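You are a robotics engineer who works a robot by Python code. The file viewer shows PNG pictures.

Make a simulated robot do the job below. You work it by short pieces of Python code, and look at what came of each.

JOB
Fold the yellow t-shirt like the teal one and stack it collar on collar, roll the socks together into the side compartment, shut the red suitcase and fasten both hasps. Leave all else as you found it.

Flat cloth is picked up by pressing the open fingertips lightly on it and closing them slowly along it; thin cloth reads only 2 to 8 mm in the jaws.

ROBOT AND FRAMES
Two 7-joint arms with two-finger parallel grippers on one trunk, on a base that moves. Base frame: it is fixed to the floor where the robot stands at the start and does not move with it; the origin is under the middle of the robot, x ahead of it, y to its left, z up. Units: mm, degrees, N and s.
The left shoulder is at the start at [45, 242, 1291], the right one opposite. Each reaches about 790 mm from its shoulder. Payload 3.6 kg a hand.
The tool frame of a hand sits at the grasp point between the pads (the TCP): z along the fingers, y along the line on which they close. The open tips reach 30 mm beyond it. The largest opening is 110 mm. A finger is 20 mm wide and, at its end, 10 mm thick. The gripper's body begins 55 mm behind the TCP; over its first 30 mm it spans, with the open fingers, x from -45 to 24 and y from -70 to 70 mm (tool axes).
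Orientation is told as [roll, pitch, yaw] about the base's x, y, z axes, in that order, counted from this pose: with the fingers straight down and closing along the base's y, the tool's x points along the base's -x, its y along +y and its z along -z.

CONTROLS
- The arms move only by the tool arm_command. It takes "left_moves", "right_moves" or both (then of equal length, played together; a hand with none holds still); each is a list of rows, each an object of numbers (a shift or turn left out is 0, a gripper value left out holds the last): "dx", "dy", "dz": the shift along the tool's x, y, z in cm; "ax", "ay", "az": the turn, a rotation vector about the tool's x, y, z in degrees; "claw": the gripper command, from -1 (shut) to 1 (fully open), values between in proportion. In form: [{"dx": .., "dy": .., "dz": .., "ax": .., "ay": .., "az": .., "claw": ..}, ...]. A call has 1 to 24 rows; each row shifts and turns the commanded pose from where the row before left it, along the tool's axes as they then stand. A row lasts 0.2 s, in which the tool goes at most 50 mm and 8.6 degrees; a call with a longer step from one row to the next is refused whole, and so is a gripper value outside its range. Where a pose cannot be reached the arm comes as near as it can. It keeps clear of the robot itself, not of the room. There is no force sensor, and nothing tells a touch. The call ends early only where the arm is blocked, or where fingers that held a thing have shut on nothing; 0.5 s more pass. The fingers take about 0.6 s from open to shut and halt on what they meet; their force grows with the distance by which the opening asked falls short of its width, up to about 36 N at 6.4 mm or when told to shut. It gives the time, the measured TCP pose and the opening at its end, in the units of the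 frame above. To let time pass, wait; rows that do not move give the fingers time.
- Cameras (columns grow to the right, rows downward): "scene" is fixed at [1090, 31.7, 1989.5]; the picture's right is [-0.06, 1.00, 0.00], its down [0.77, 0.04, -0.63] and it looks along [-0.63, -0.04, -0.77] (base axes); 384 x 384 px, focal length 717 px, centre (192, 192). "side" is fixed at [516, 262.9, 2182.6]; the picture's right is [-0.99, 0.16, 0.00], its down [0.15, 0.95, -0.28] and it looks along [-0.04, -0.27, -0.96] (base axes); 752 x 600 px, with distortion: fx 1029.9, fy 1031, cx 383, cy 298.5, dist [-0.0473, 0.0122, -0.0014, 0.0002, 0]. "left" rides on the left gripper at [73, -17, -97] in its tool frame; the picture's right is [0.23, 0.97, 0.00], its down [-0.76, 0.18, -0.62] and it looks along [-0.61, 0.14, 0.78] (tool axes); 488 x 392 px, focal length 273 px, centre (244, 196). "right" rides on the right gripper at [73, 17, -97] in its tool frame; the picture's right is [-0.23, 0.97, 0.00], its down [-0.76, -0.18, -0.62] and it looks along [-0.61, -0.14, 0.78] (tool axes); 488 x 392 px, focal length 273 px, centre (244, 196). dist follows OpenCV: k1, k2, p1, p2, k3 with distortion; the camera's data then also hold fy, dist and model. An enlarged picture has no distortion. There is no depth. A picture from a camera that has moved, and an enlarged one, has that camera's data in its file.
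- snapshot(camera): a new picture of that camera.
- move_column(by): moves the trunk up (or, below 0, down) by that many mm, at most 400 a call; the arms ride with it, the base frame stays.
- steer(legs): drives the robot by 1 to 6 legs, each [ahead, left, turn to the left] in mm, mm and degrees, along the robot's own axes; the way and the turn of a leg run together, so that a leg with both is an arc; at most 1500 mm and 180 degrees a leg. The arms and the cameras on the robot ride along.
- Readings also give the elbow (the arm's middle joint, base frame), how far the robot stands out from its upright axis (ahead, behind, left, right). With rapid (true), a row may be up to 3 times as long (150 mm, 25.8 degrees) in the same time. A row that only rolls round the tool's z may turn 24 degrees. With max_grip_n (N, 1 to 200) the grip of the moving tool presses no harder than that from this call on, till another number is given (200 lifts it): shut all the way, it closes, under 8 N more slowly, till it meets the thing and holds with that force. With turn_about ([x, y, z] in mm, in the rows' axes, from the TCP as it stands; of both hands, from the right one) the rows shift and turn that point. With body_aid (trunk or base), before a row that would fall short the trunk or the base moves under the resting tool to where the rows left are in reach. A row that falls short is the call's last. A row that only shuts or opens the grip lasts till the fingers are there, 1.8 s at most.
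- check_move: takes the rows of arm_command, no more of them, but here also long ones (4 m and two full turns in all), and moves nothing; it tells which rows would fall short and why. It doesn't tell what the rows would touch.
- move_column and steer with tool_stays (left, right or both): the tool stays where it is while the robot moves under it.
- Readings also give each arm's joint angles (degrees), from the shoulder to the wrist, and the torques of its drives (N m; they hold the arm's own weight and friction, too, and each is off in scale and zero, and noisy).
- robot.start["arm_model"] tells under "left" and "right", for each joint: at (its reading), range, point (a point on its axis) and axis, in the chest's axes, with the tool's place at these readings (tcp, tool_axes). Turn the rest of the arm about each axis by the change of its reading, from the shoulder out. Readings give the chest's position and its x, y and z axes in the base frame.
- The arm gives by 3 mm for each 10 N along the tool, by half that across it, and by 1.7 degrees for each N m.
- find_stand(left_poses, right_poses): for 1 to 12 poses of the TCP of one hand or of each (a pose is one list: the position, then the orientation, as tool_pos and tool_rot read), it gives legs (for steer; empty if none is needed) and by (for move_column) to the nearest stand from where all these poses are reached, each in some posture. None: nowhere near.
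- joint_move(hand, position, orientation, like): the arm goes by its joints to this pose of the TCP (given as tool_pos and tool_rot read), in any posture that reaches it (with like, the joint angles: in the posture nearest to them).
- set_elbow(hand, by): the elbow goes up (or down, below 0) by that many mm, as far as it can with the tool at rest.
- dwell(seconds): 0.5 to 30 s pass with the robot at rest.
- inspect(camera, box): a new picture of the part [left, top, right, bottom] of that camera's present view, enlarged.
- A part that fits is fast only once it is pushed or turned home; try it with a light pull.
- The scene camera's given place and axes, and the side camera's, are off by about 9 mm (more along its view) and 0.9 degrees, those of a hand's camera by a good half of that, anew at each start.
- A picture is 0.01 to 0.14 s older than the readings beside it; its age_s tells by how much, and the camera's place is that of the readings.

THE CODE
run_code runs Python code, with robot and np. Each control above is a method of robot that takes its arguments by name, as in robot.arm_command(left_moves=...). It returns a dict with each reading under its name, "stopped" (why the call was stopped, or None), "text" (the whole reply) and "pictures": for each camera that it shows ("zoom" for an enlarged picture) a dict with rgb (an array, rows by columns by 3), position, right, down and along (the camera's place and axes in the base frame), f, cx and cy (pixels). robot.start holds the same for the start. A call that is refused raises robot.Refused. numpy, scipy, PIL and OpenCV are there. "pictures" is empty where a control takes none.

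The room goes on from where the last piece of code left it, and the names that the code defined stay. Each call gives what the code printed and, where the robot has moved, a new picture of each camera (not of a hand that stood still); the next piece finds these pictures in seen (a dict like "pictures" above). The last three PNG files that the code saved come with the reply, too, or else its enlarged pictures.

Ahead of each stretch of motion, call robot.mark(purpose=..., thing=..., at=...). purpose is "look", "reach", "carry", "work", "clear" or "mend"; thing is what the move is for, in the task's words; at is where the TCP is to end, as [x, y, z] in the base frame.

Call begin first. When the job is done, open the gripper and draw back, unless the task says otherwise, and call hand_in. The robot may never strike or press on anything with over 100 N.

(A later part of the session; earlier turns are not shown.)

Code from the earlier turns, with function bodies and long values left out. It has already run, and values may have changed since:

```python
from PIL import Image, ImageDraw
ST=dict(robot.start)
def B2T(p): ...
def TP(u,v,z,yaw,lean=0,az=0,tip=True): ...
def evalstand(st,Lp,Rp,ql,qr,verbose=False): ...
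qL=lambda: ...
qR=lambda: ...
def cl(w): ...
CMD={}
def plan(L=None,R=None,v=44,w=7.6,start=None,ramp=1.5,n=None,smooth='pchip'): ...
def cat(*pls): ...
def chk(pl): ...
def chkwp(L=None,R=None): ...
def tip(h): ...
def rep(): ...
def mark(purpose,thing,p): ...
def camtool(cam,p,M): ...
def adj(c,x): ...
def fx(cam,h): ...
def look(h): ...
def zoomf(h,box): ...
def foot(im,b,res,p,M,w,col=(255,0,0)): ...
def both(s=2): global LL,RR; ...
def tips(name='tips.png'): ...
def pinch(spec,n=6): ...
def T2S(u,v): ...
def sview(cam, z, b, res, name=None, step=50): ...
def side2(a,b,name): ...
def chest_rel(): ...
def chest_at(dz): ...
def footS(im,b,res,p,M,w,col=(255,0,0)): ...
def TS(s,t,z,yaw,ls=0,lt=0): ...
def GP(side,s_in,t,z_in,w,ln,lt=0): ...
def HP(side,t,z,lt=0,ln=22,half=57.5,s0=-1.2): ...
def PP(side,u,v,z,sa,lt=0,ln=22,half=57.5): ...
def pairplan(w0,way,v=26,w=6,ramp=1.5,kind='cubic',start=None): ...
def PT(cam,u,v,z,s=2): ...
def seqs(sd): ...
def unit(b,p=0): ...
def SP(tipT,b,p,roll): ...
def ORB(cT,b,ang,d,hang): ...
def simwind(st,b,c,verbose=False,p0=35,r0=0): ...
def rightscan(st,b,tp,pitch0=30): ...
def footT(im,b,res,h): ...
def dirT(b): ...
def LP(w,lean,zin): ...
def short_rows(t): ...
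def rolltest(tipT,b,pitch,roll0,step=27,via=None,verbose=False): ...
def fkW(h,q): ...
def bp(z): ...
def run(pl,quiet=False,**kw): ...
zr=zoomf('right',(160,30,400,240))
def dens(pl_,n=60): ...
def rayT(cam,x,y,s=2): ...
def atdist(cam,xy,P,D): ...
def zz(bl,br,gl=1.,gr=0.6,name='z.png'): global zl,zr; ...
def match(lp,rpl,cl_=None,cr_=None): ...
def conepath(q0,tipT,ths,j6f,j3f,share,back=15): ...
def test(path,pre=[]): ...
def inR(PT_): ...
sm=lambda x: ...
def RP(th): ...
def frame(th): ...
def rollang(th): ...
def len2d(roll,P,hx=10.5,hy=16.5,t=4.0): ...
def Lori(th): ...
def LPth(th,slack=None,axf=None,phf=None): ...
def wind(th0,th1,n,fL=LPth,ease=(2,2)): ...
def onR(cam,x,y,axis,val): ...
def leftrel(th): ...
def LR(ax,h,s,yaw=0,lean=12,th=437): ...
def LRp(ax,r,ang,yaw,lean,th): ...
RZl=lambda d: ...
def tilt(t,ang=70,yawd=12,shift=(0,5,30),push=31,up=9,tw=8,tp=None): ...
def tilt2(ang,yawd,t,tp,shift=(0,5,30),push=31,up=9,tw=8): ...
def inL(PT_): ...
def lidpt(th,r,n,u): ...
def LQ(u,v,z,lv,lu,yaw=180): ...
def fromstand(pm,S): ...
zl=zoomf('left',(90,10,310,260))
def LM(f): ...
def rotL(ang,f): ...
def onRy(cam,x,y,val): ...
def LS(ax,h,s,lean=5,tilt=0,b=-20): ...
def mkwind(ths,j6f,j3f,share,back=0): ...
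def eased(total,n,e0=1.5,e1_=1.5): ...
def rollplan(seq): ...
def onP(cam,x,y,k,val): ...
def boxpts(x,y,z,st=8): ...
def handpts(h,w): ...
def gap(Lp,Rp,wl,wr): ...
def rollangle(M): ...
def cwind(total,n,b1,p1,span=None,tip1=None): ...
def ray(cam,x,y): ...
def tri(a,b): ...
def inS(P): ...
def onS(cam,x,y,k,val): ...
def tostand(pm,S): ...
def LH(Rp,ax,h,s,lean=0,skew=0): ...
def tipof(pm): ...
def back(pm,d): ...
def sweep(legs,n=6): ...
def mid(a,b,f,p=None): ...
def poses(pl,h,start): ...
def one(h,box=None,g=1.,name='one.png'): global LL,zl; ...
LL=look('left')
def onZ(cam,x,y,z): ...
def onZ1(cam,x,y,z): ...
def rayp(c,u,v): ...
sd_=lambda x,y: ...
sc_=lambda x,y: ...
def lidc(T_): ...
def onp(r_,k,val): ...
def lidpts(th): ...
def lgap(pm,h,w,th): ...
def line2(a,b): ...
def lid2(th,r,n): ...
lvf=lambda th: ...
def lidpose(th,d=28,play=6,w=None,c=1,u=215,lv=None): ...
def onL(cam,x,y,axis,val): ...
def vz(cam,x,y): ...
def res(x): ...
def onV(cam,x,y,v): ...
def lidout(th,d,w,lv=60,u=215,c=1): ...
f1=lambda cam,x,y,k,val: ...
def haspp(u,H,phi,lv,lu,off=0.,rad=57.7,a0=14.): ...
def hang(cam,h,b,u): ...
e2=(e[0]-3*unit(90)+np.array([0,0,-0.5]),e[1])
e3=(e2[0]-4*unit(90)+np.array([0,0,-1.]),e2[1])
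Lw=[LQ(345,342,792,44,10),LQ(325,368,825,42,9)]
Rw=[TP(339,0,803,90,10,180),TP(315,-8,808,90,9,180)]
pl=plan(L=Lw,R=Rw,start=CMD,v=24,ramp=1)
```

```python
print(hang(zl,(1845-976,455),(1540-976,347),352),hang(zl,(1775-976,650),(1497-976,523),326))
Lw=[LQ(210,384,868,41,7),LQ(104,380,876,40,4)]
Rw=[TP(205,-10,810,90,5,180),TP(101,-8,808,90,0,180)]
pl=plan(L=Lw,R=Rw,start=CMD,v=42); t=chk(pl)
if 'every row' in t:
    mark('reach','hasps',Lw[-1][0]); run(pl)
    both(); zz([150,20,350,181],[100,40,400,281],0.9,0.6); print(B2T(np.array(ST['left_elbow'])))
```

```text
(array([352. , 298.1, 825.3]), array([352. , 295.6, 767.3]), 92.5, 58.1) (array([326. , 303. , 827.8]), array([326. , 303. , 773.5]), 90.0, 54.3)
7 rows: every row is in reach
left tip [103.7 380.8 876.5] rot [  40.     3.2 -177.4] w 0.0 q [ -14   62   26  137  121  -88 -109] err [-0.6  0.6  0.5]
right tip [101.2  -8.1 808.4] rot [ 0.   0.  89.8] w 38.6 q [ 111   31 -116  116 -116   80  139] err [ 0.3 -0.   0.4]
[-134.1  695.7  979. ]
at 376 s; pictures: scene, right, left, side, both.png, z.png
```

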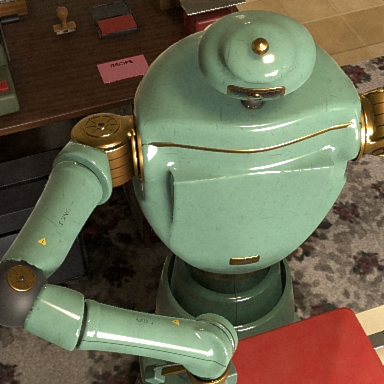

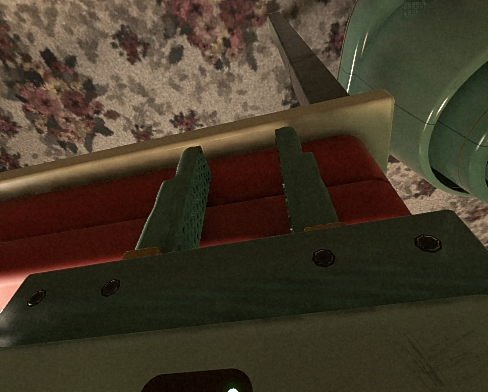

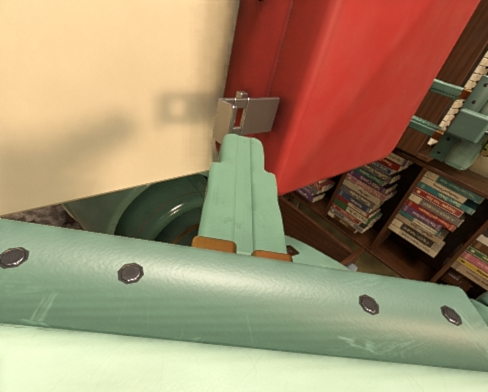

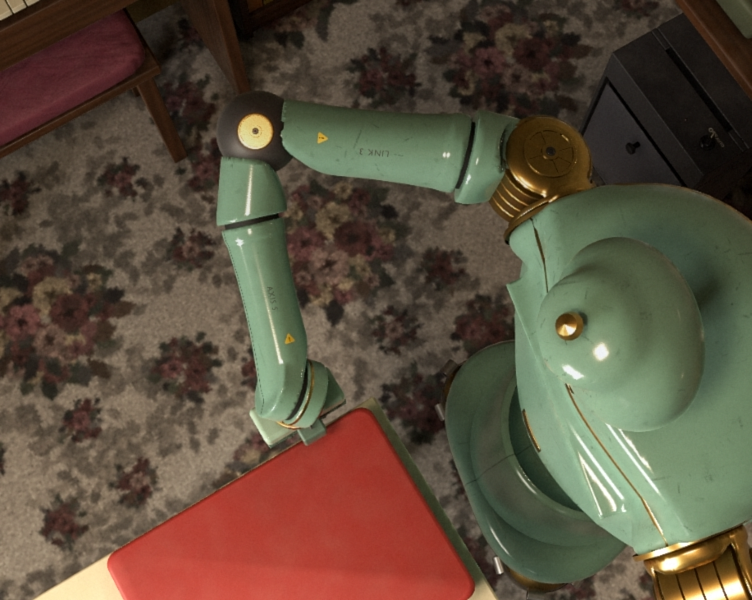

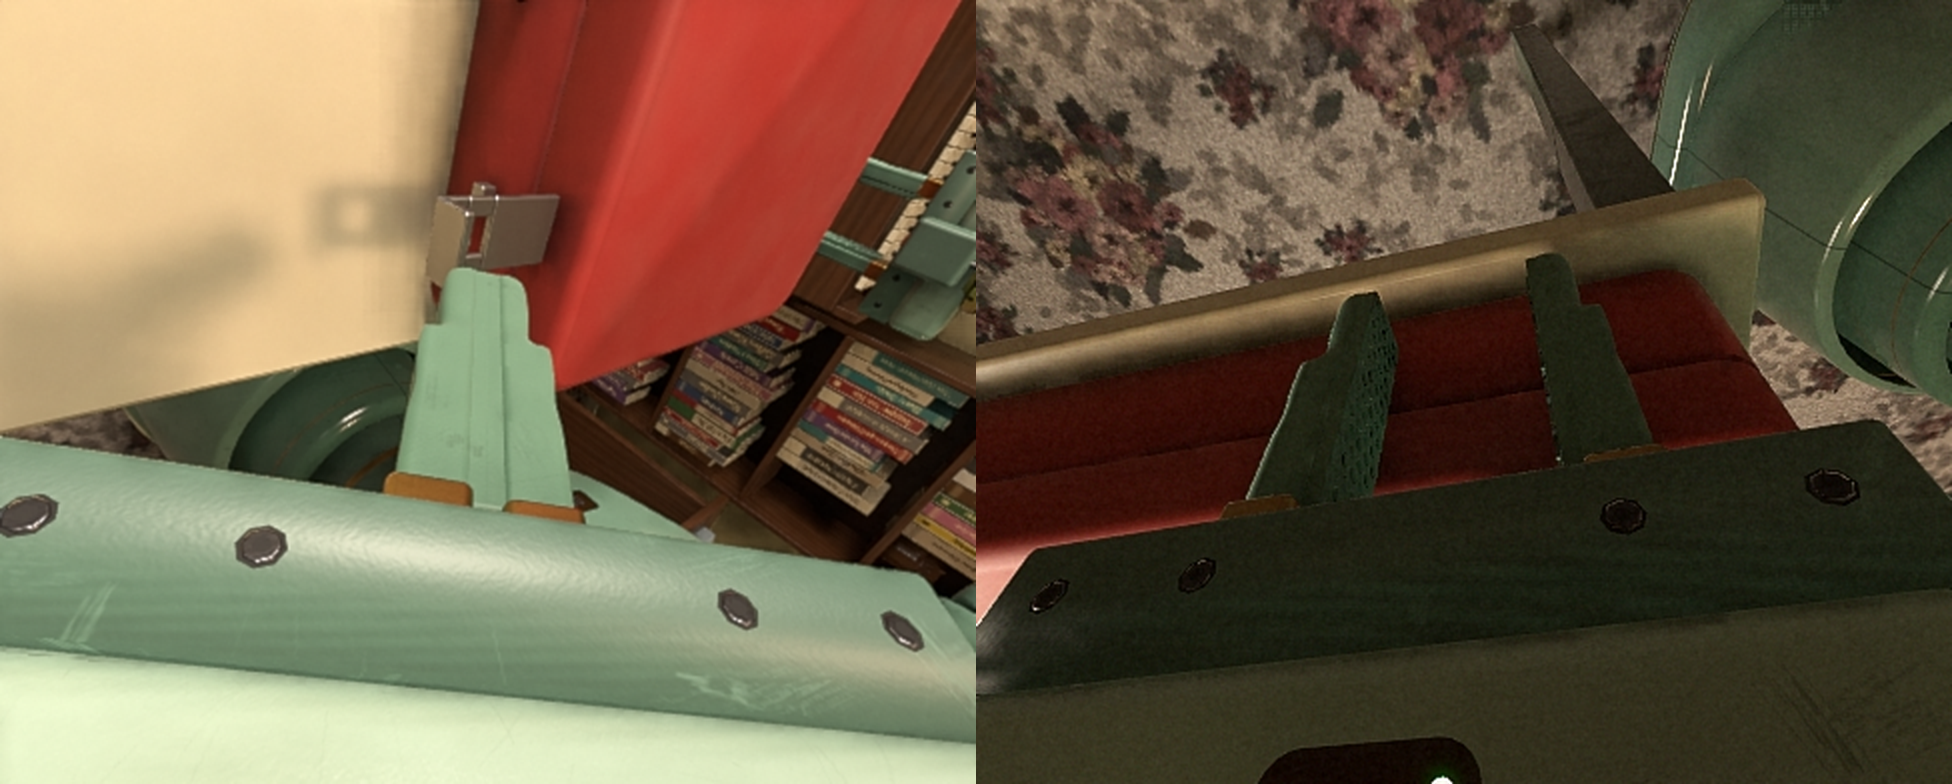

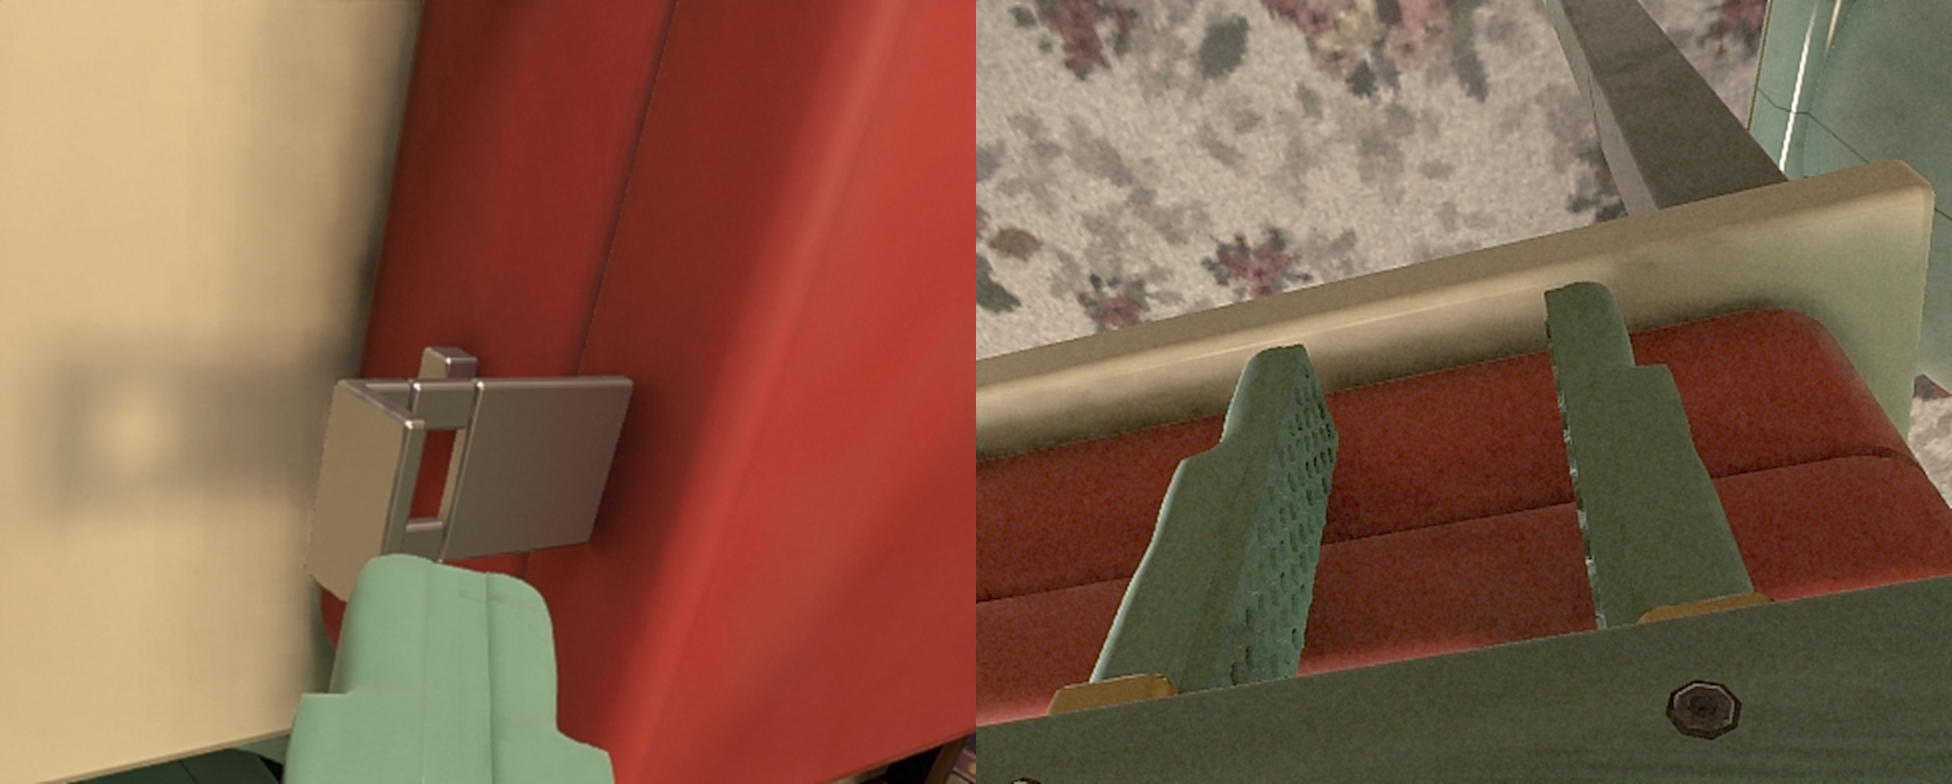

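```python
print('foot',[f1(zl,x,y,2,761).tolist() for x,y in [(420,10),(362,370)]])
for vv in (299,302):
    print('v',vv,'seam',[f1(zl,x,y,1,vv).tolist() for x,y in [(676,5),(581,372)]])
    a,b=f1(zl,632,380,1,vv+2),f1(zl,590,540,1,vv+2); print('  hinge',a,b)
    print('  +u side',[f1(zl,x,y,0,a[0]).tolist() for x,y in [(480,383),(340,383),(413,425)]],'-u',f1(zl,307,572,0,b[0]))
print('back foot',[f1(zr,x-976,y,2,762).tolist() for x,y in [(990,458),(1400,382),(1750,312)]])
print('back seam',[f1(zr,x-976,y,2,817).tolist() for x,y in [(990,600),(1450,522),(1850,455)]])
```

```text
foot [[154.0, 303.0, 761.0], [93.3, 301.5, 761.0]]
v 299 seam [[164.3, 299.0, 812.8], [111.1, 299.0, 813.6]]
  hinge [114.2 301.  826.2] [ 87.2 301.  827.2]
  +u side [[114.2, 335.3, 826.9], [114.2, 360.4, 826.4], [114.2, 360.0, 841.4]] -u [ 87.2 360.6 826.5]
v 302 seam [[164.2, 302.0, 815.4], [112.0, 302.0, 816.2]]
  hinge [115.1 304.  828.6] [ 88.5 304.  829.6]
  +u side [[115.1, 337.8, 829.4], [115.1, 362.5, 828.9], [115.1, 362.1, 843.7]] -u [ 88.5 362.5 828.9]
back foot [[220.6, 16.8, 762.0], [118.1, 18.6, 762.0], [40.4, 18.7, 762.0]]
back seam [[195.5, 16.2, 817.0], [106.1, 17.0, 817.0], [38.4, 17.7, 817.0]]
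at 376 s; pictures: none, as the robot has not moved
```

```python
H2=(304.7,829.); U2=104.
e=haspp(U2,H2,90,45,5); e3=(e[0]-6*unit(90)+np.array([0,0,-0.5]),e[1])
Lw=[haspp(U2,H2,0,40,5,8),haspp(U2,H2,12,40,5),haspp(U2,H2,30,41,5),haspp(U2,H2,50,43,5),haspp(U2,H2,70,45,5),haspp(U2,H2,80,45,5),e,e3]
Rb=TP(101,7,802,90,0,180)
Rw=[TP(101,1,804,90,0,180),TP(101,5.5,802,90,0,180)]+[Rb]*6
pl=plan(L=Lw,R=Rw,start=CMD,v=[18,11,12,12,11,8,6,4],ramp=1); t=chk(pl)
if 'every row' in t:
    mark('work','hasps',e3[0]); run(pl)
    both(); zz([190,90,390,251],[100,40,400,281],0.9,0.6)
```

```text
14 rows: every row is in reach
left tip [104.7 320.3 774.6] rot [  44.5    3.6 -176.7] w 0.0 q [  -5   45    1  130   99  -82 -118] err [-1.8  6.6  1.7]
right tip [101.7   6.2 802.7] rot [ 0.1  0.1 89.7] w 38.6 q [ 110   28 -115  115 -116   80  141] err [ 1.  -0.4  0.7]
at 379 s; pictures: scene, right, left, side, both.png, z.png
```

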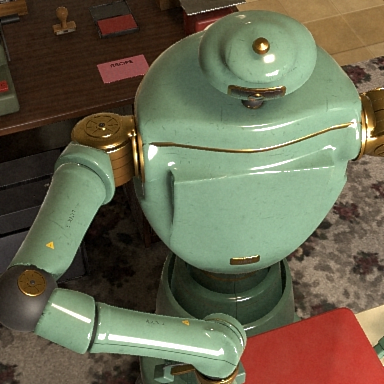

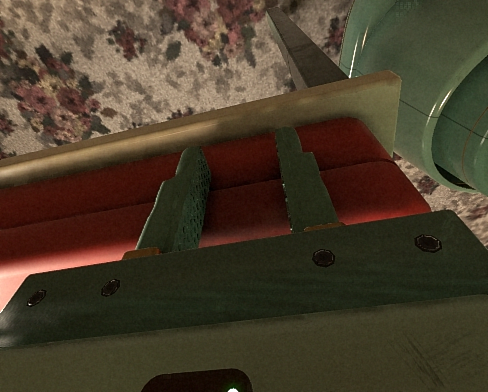

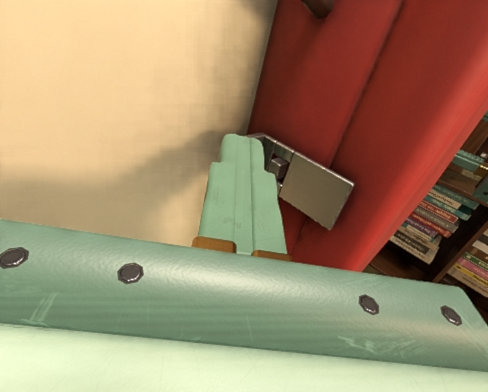

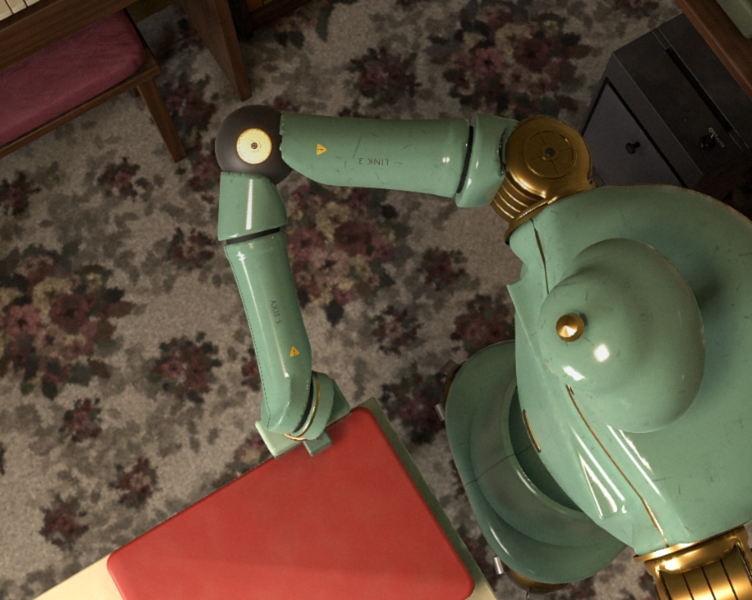

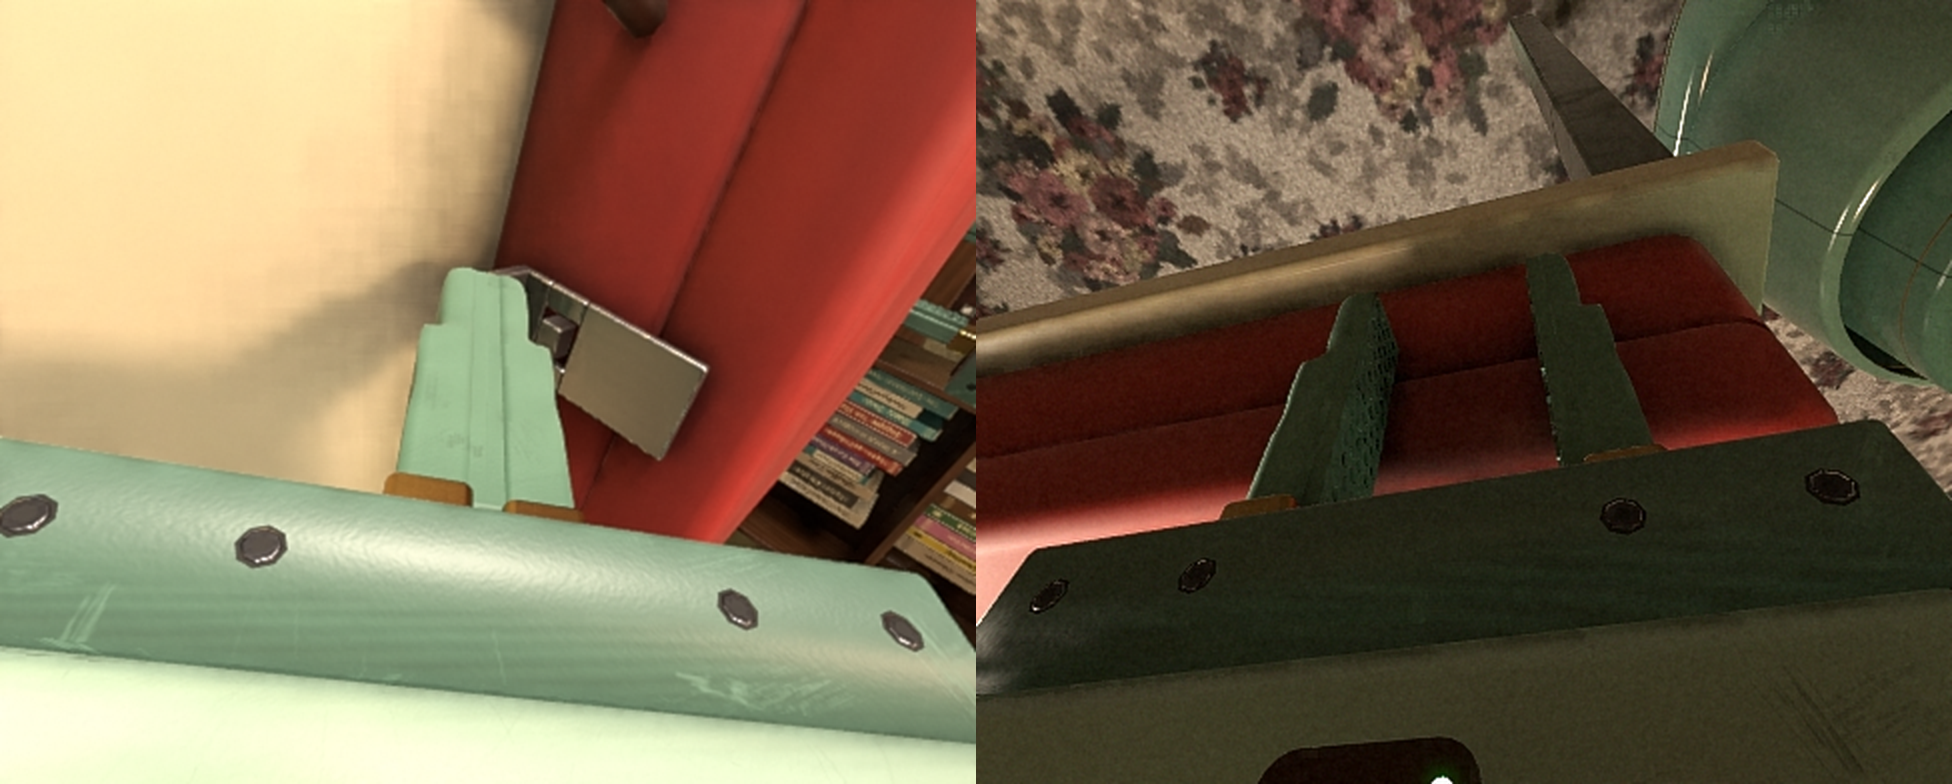

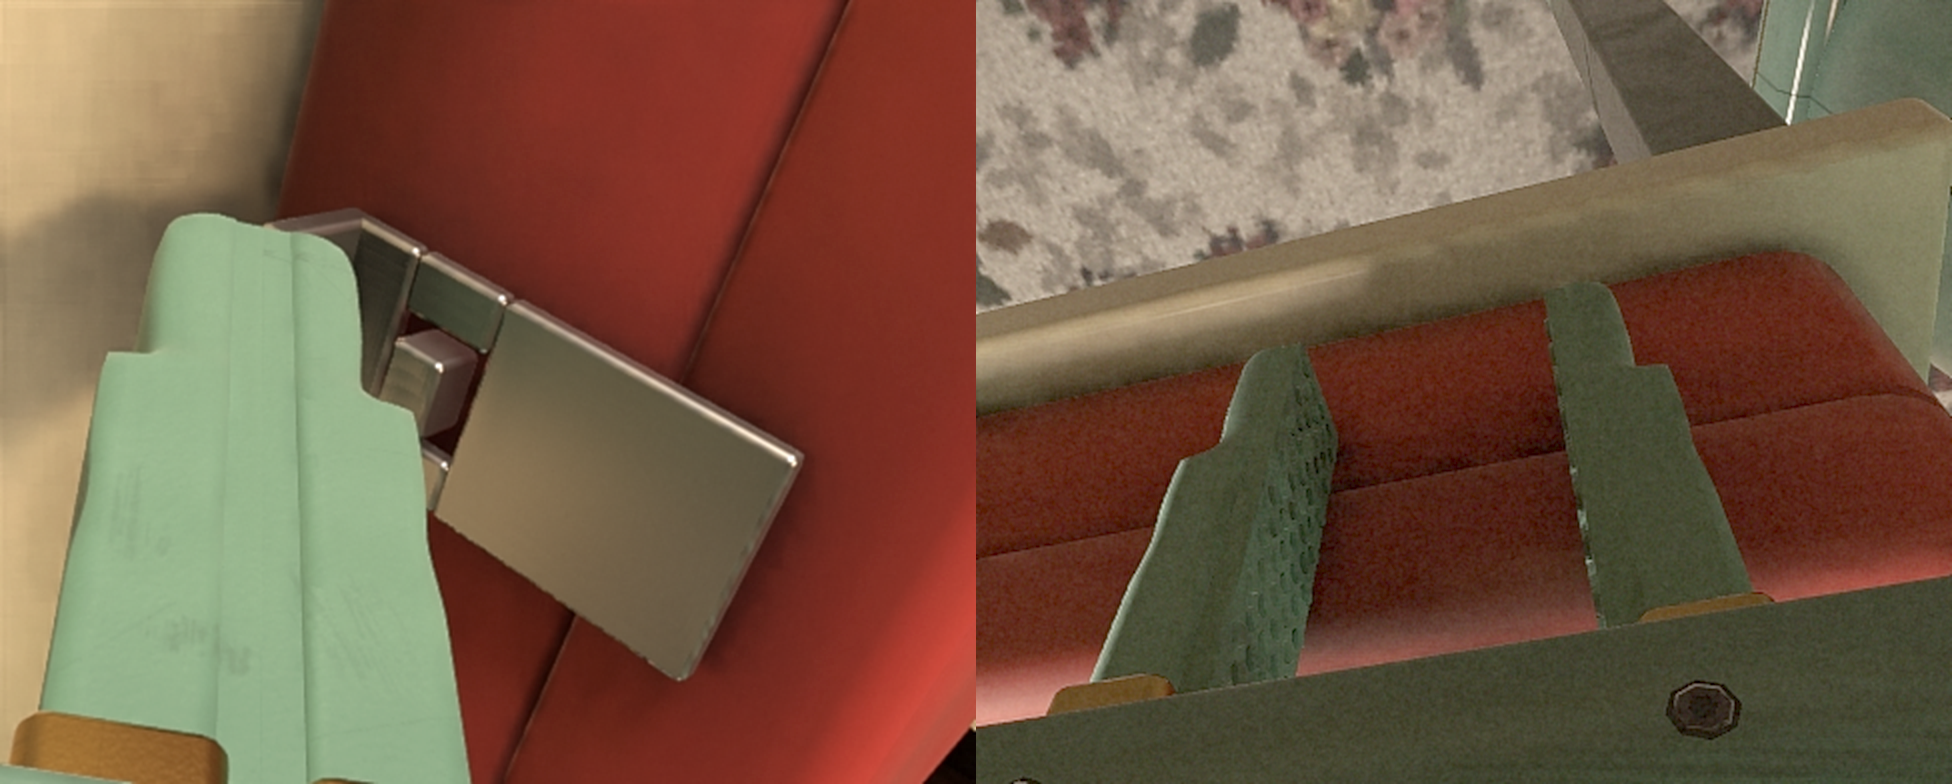

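```python
print(hang(zl,(798,458),(362,222),114))
Lw=[LQ(106,342,793,44,5)+(0,),LQ(140,390,850,43,12)+(40,),LQ(225,460,940,45,25)+(110,)]
Rw=[TP(101,-4,805,90,0,180)+(40,),TP(90,-45,865,88,0,180)+(60,),TP(55,-135,960,82,0,180)+(110,)]
pl=plan(L=Lw,R=Rw,start=CMD,v=[22,40,44]); t=chk(pl)
if 'every row' in t:
    mark('clear','hasps',Lw[-1][0]); run(pl)
    one('left',[150,0,400,201],0.9)
```

```text
(array([114. , 307.4, 828.8]), array([114. , 308.4, 776.8]), 88.9, 52.0)
9 rows: every row is in reach
left tip [225.  460.4 940. ] rot [  48.    17.2 -161.6] w 109.7 q [  -7   61   35  121  120  -83 -119] err [-0.1  0.4 -0. ]
right tip [  54.9 -134.3  960.4] rot [ 0.2  0.  82.1] w 109.7 q [ 138   58 -116  126 -104  100  118] err [-0.3  0.7  0.4]
at 381 s; pictures: scene, right, left, side, one.png
```

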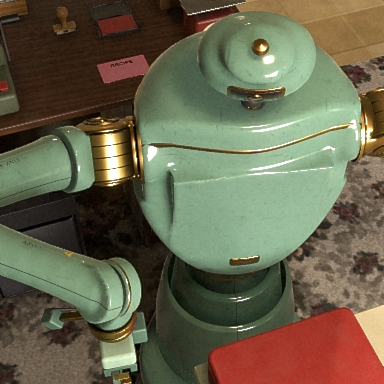

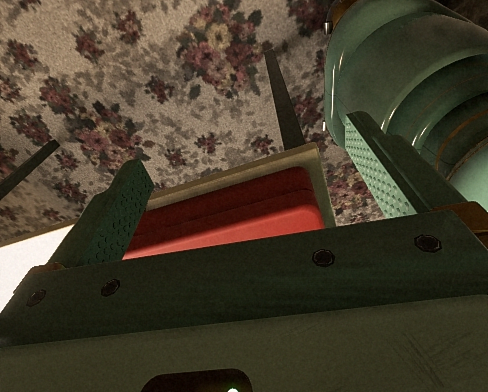

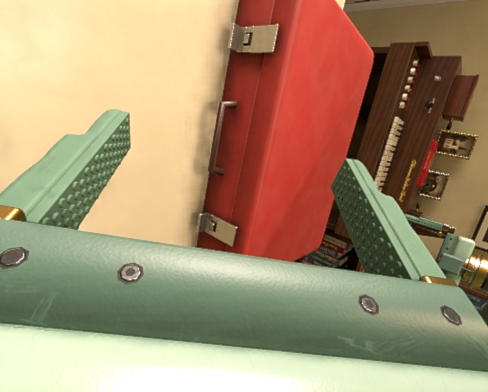

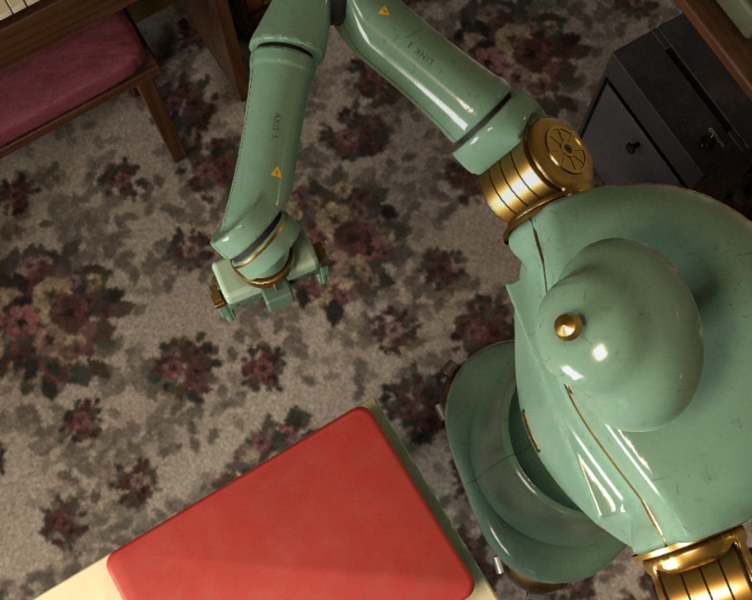

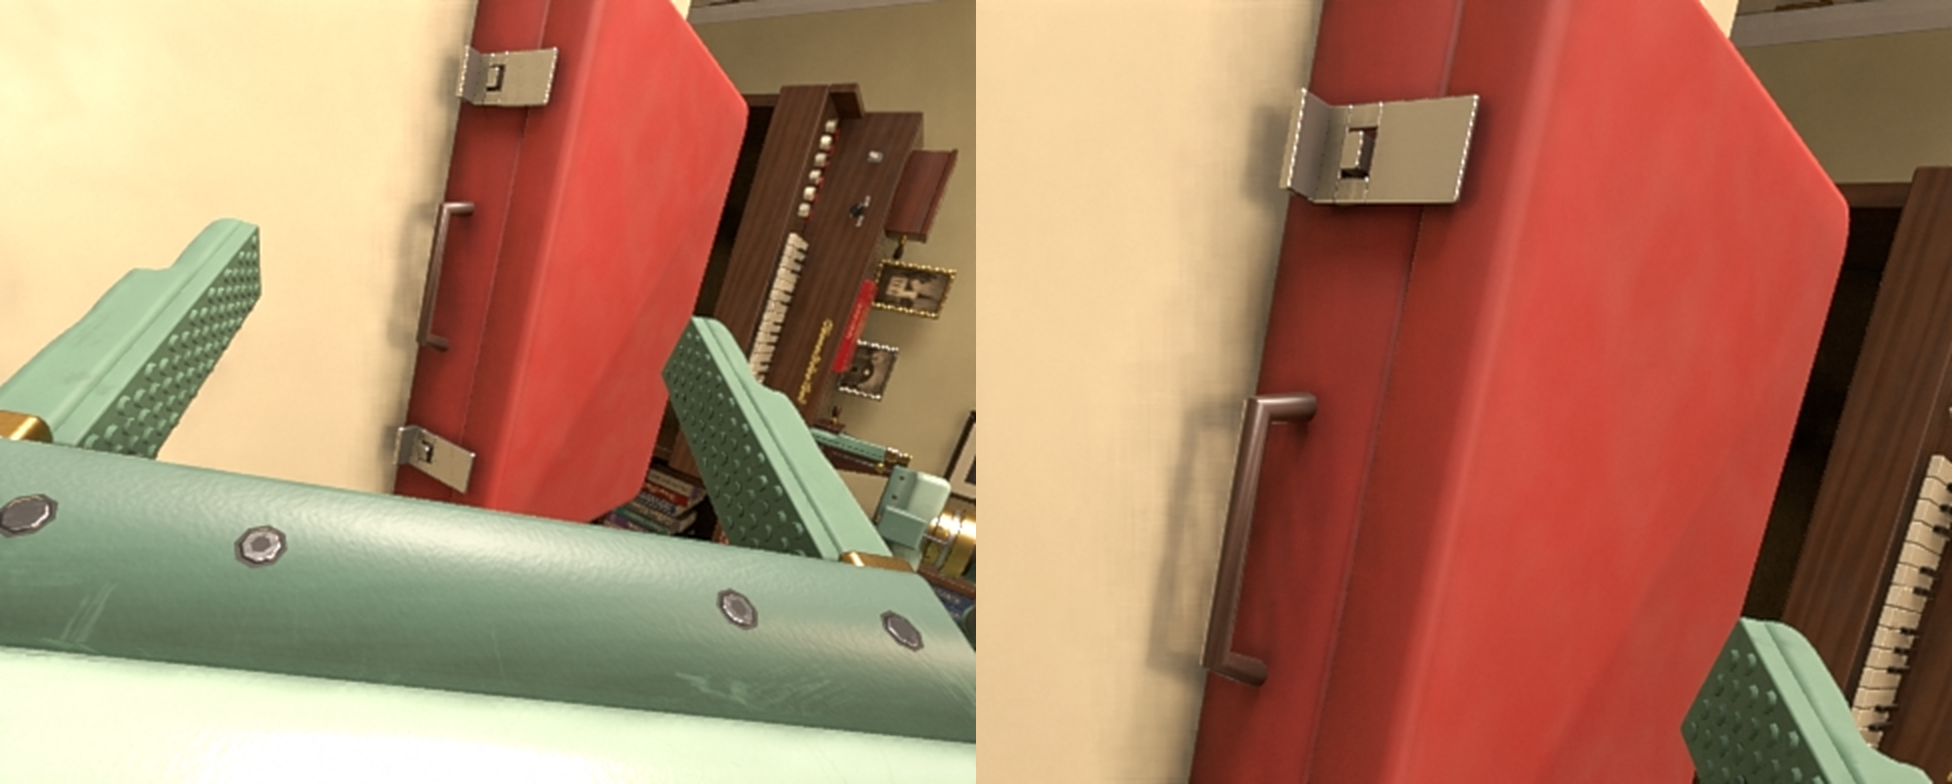

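```python
za=zoomf('left',[175,185,270,261]); zb=zoomf('left',[205,0,300,76])
Wd=Image.new('RGB',(1952,784))
for i,c in enumerate((za,zb)): Wd.paste(Image.fromarray(c['rgb']).resize((976,784),Image.LANCZOS),(976*i,0))
Wd.save('final.png')
print(hang(LL,(474,455),(413,427),114),hang(LL,(557,48),(480,53),352))
```

```text
(array([114. , 296.3, 825.7]), array([114. , 298.8, 769.2]), 87.5, 56.6) (array([352. , 314.8, 837.2]), array([352. , 316.4, 784.7]), 88.3, 52.5)
at 381 s; pictures: final.png
```

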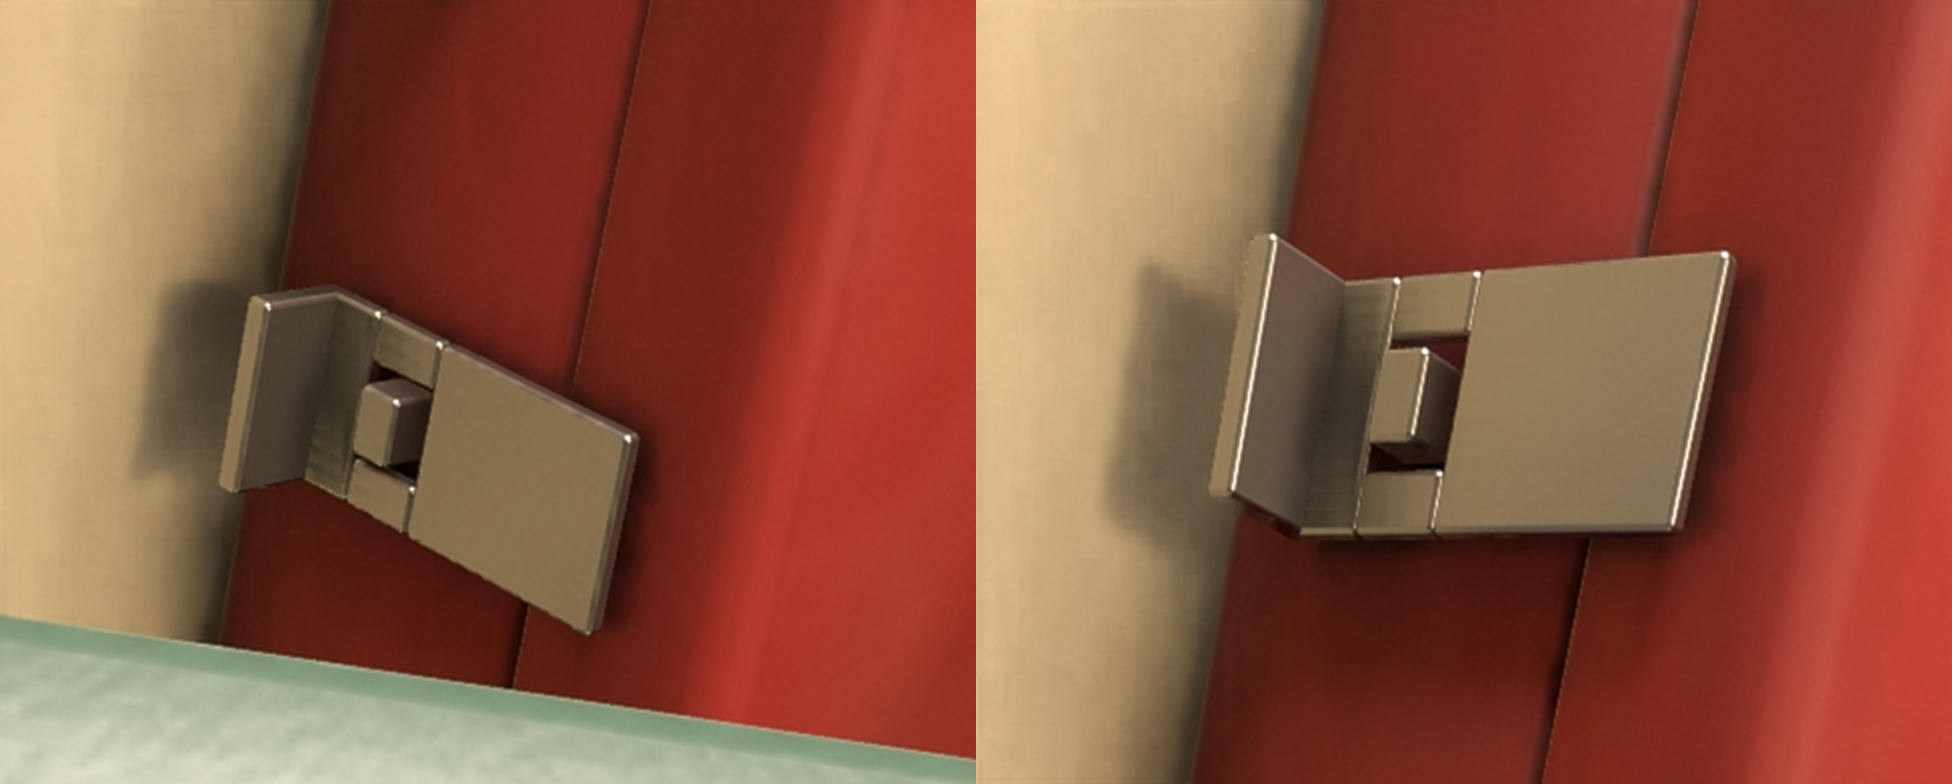

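Request:
hand_in()

```text
Handed in.
```

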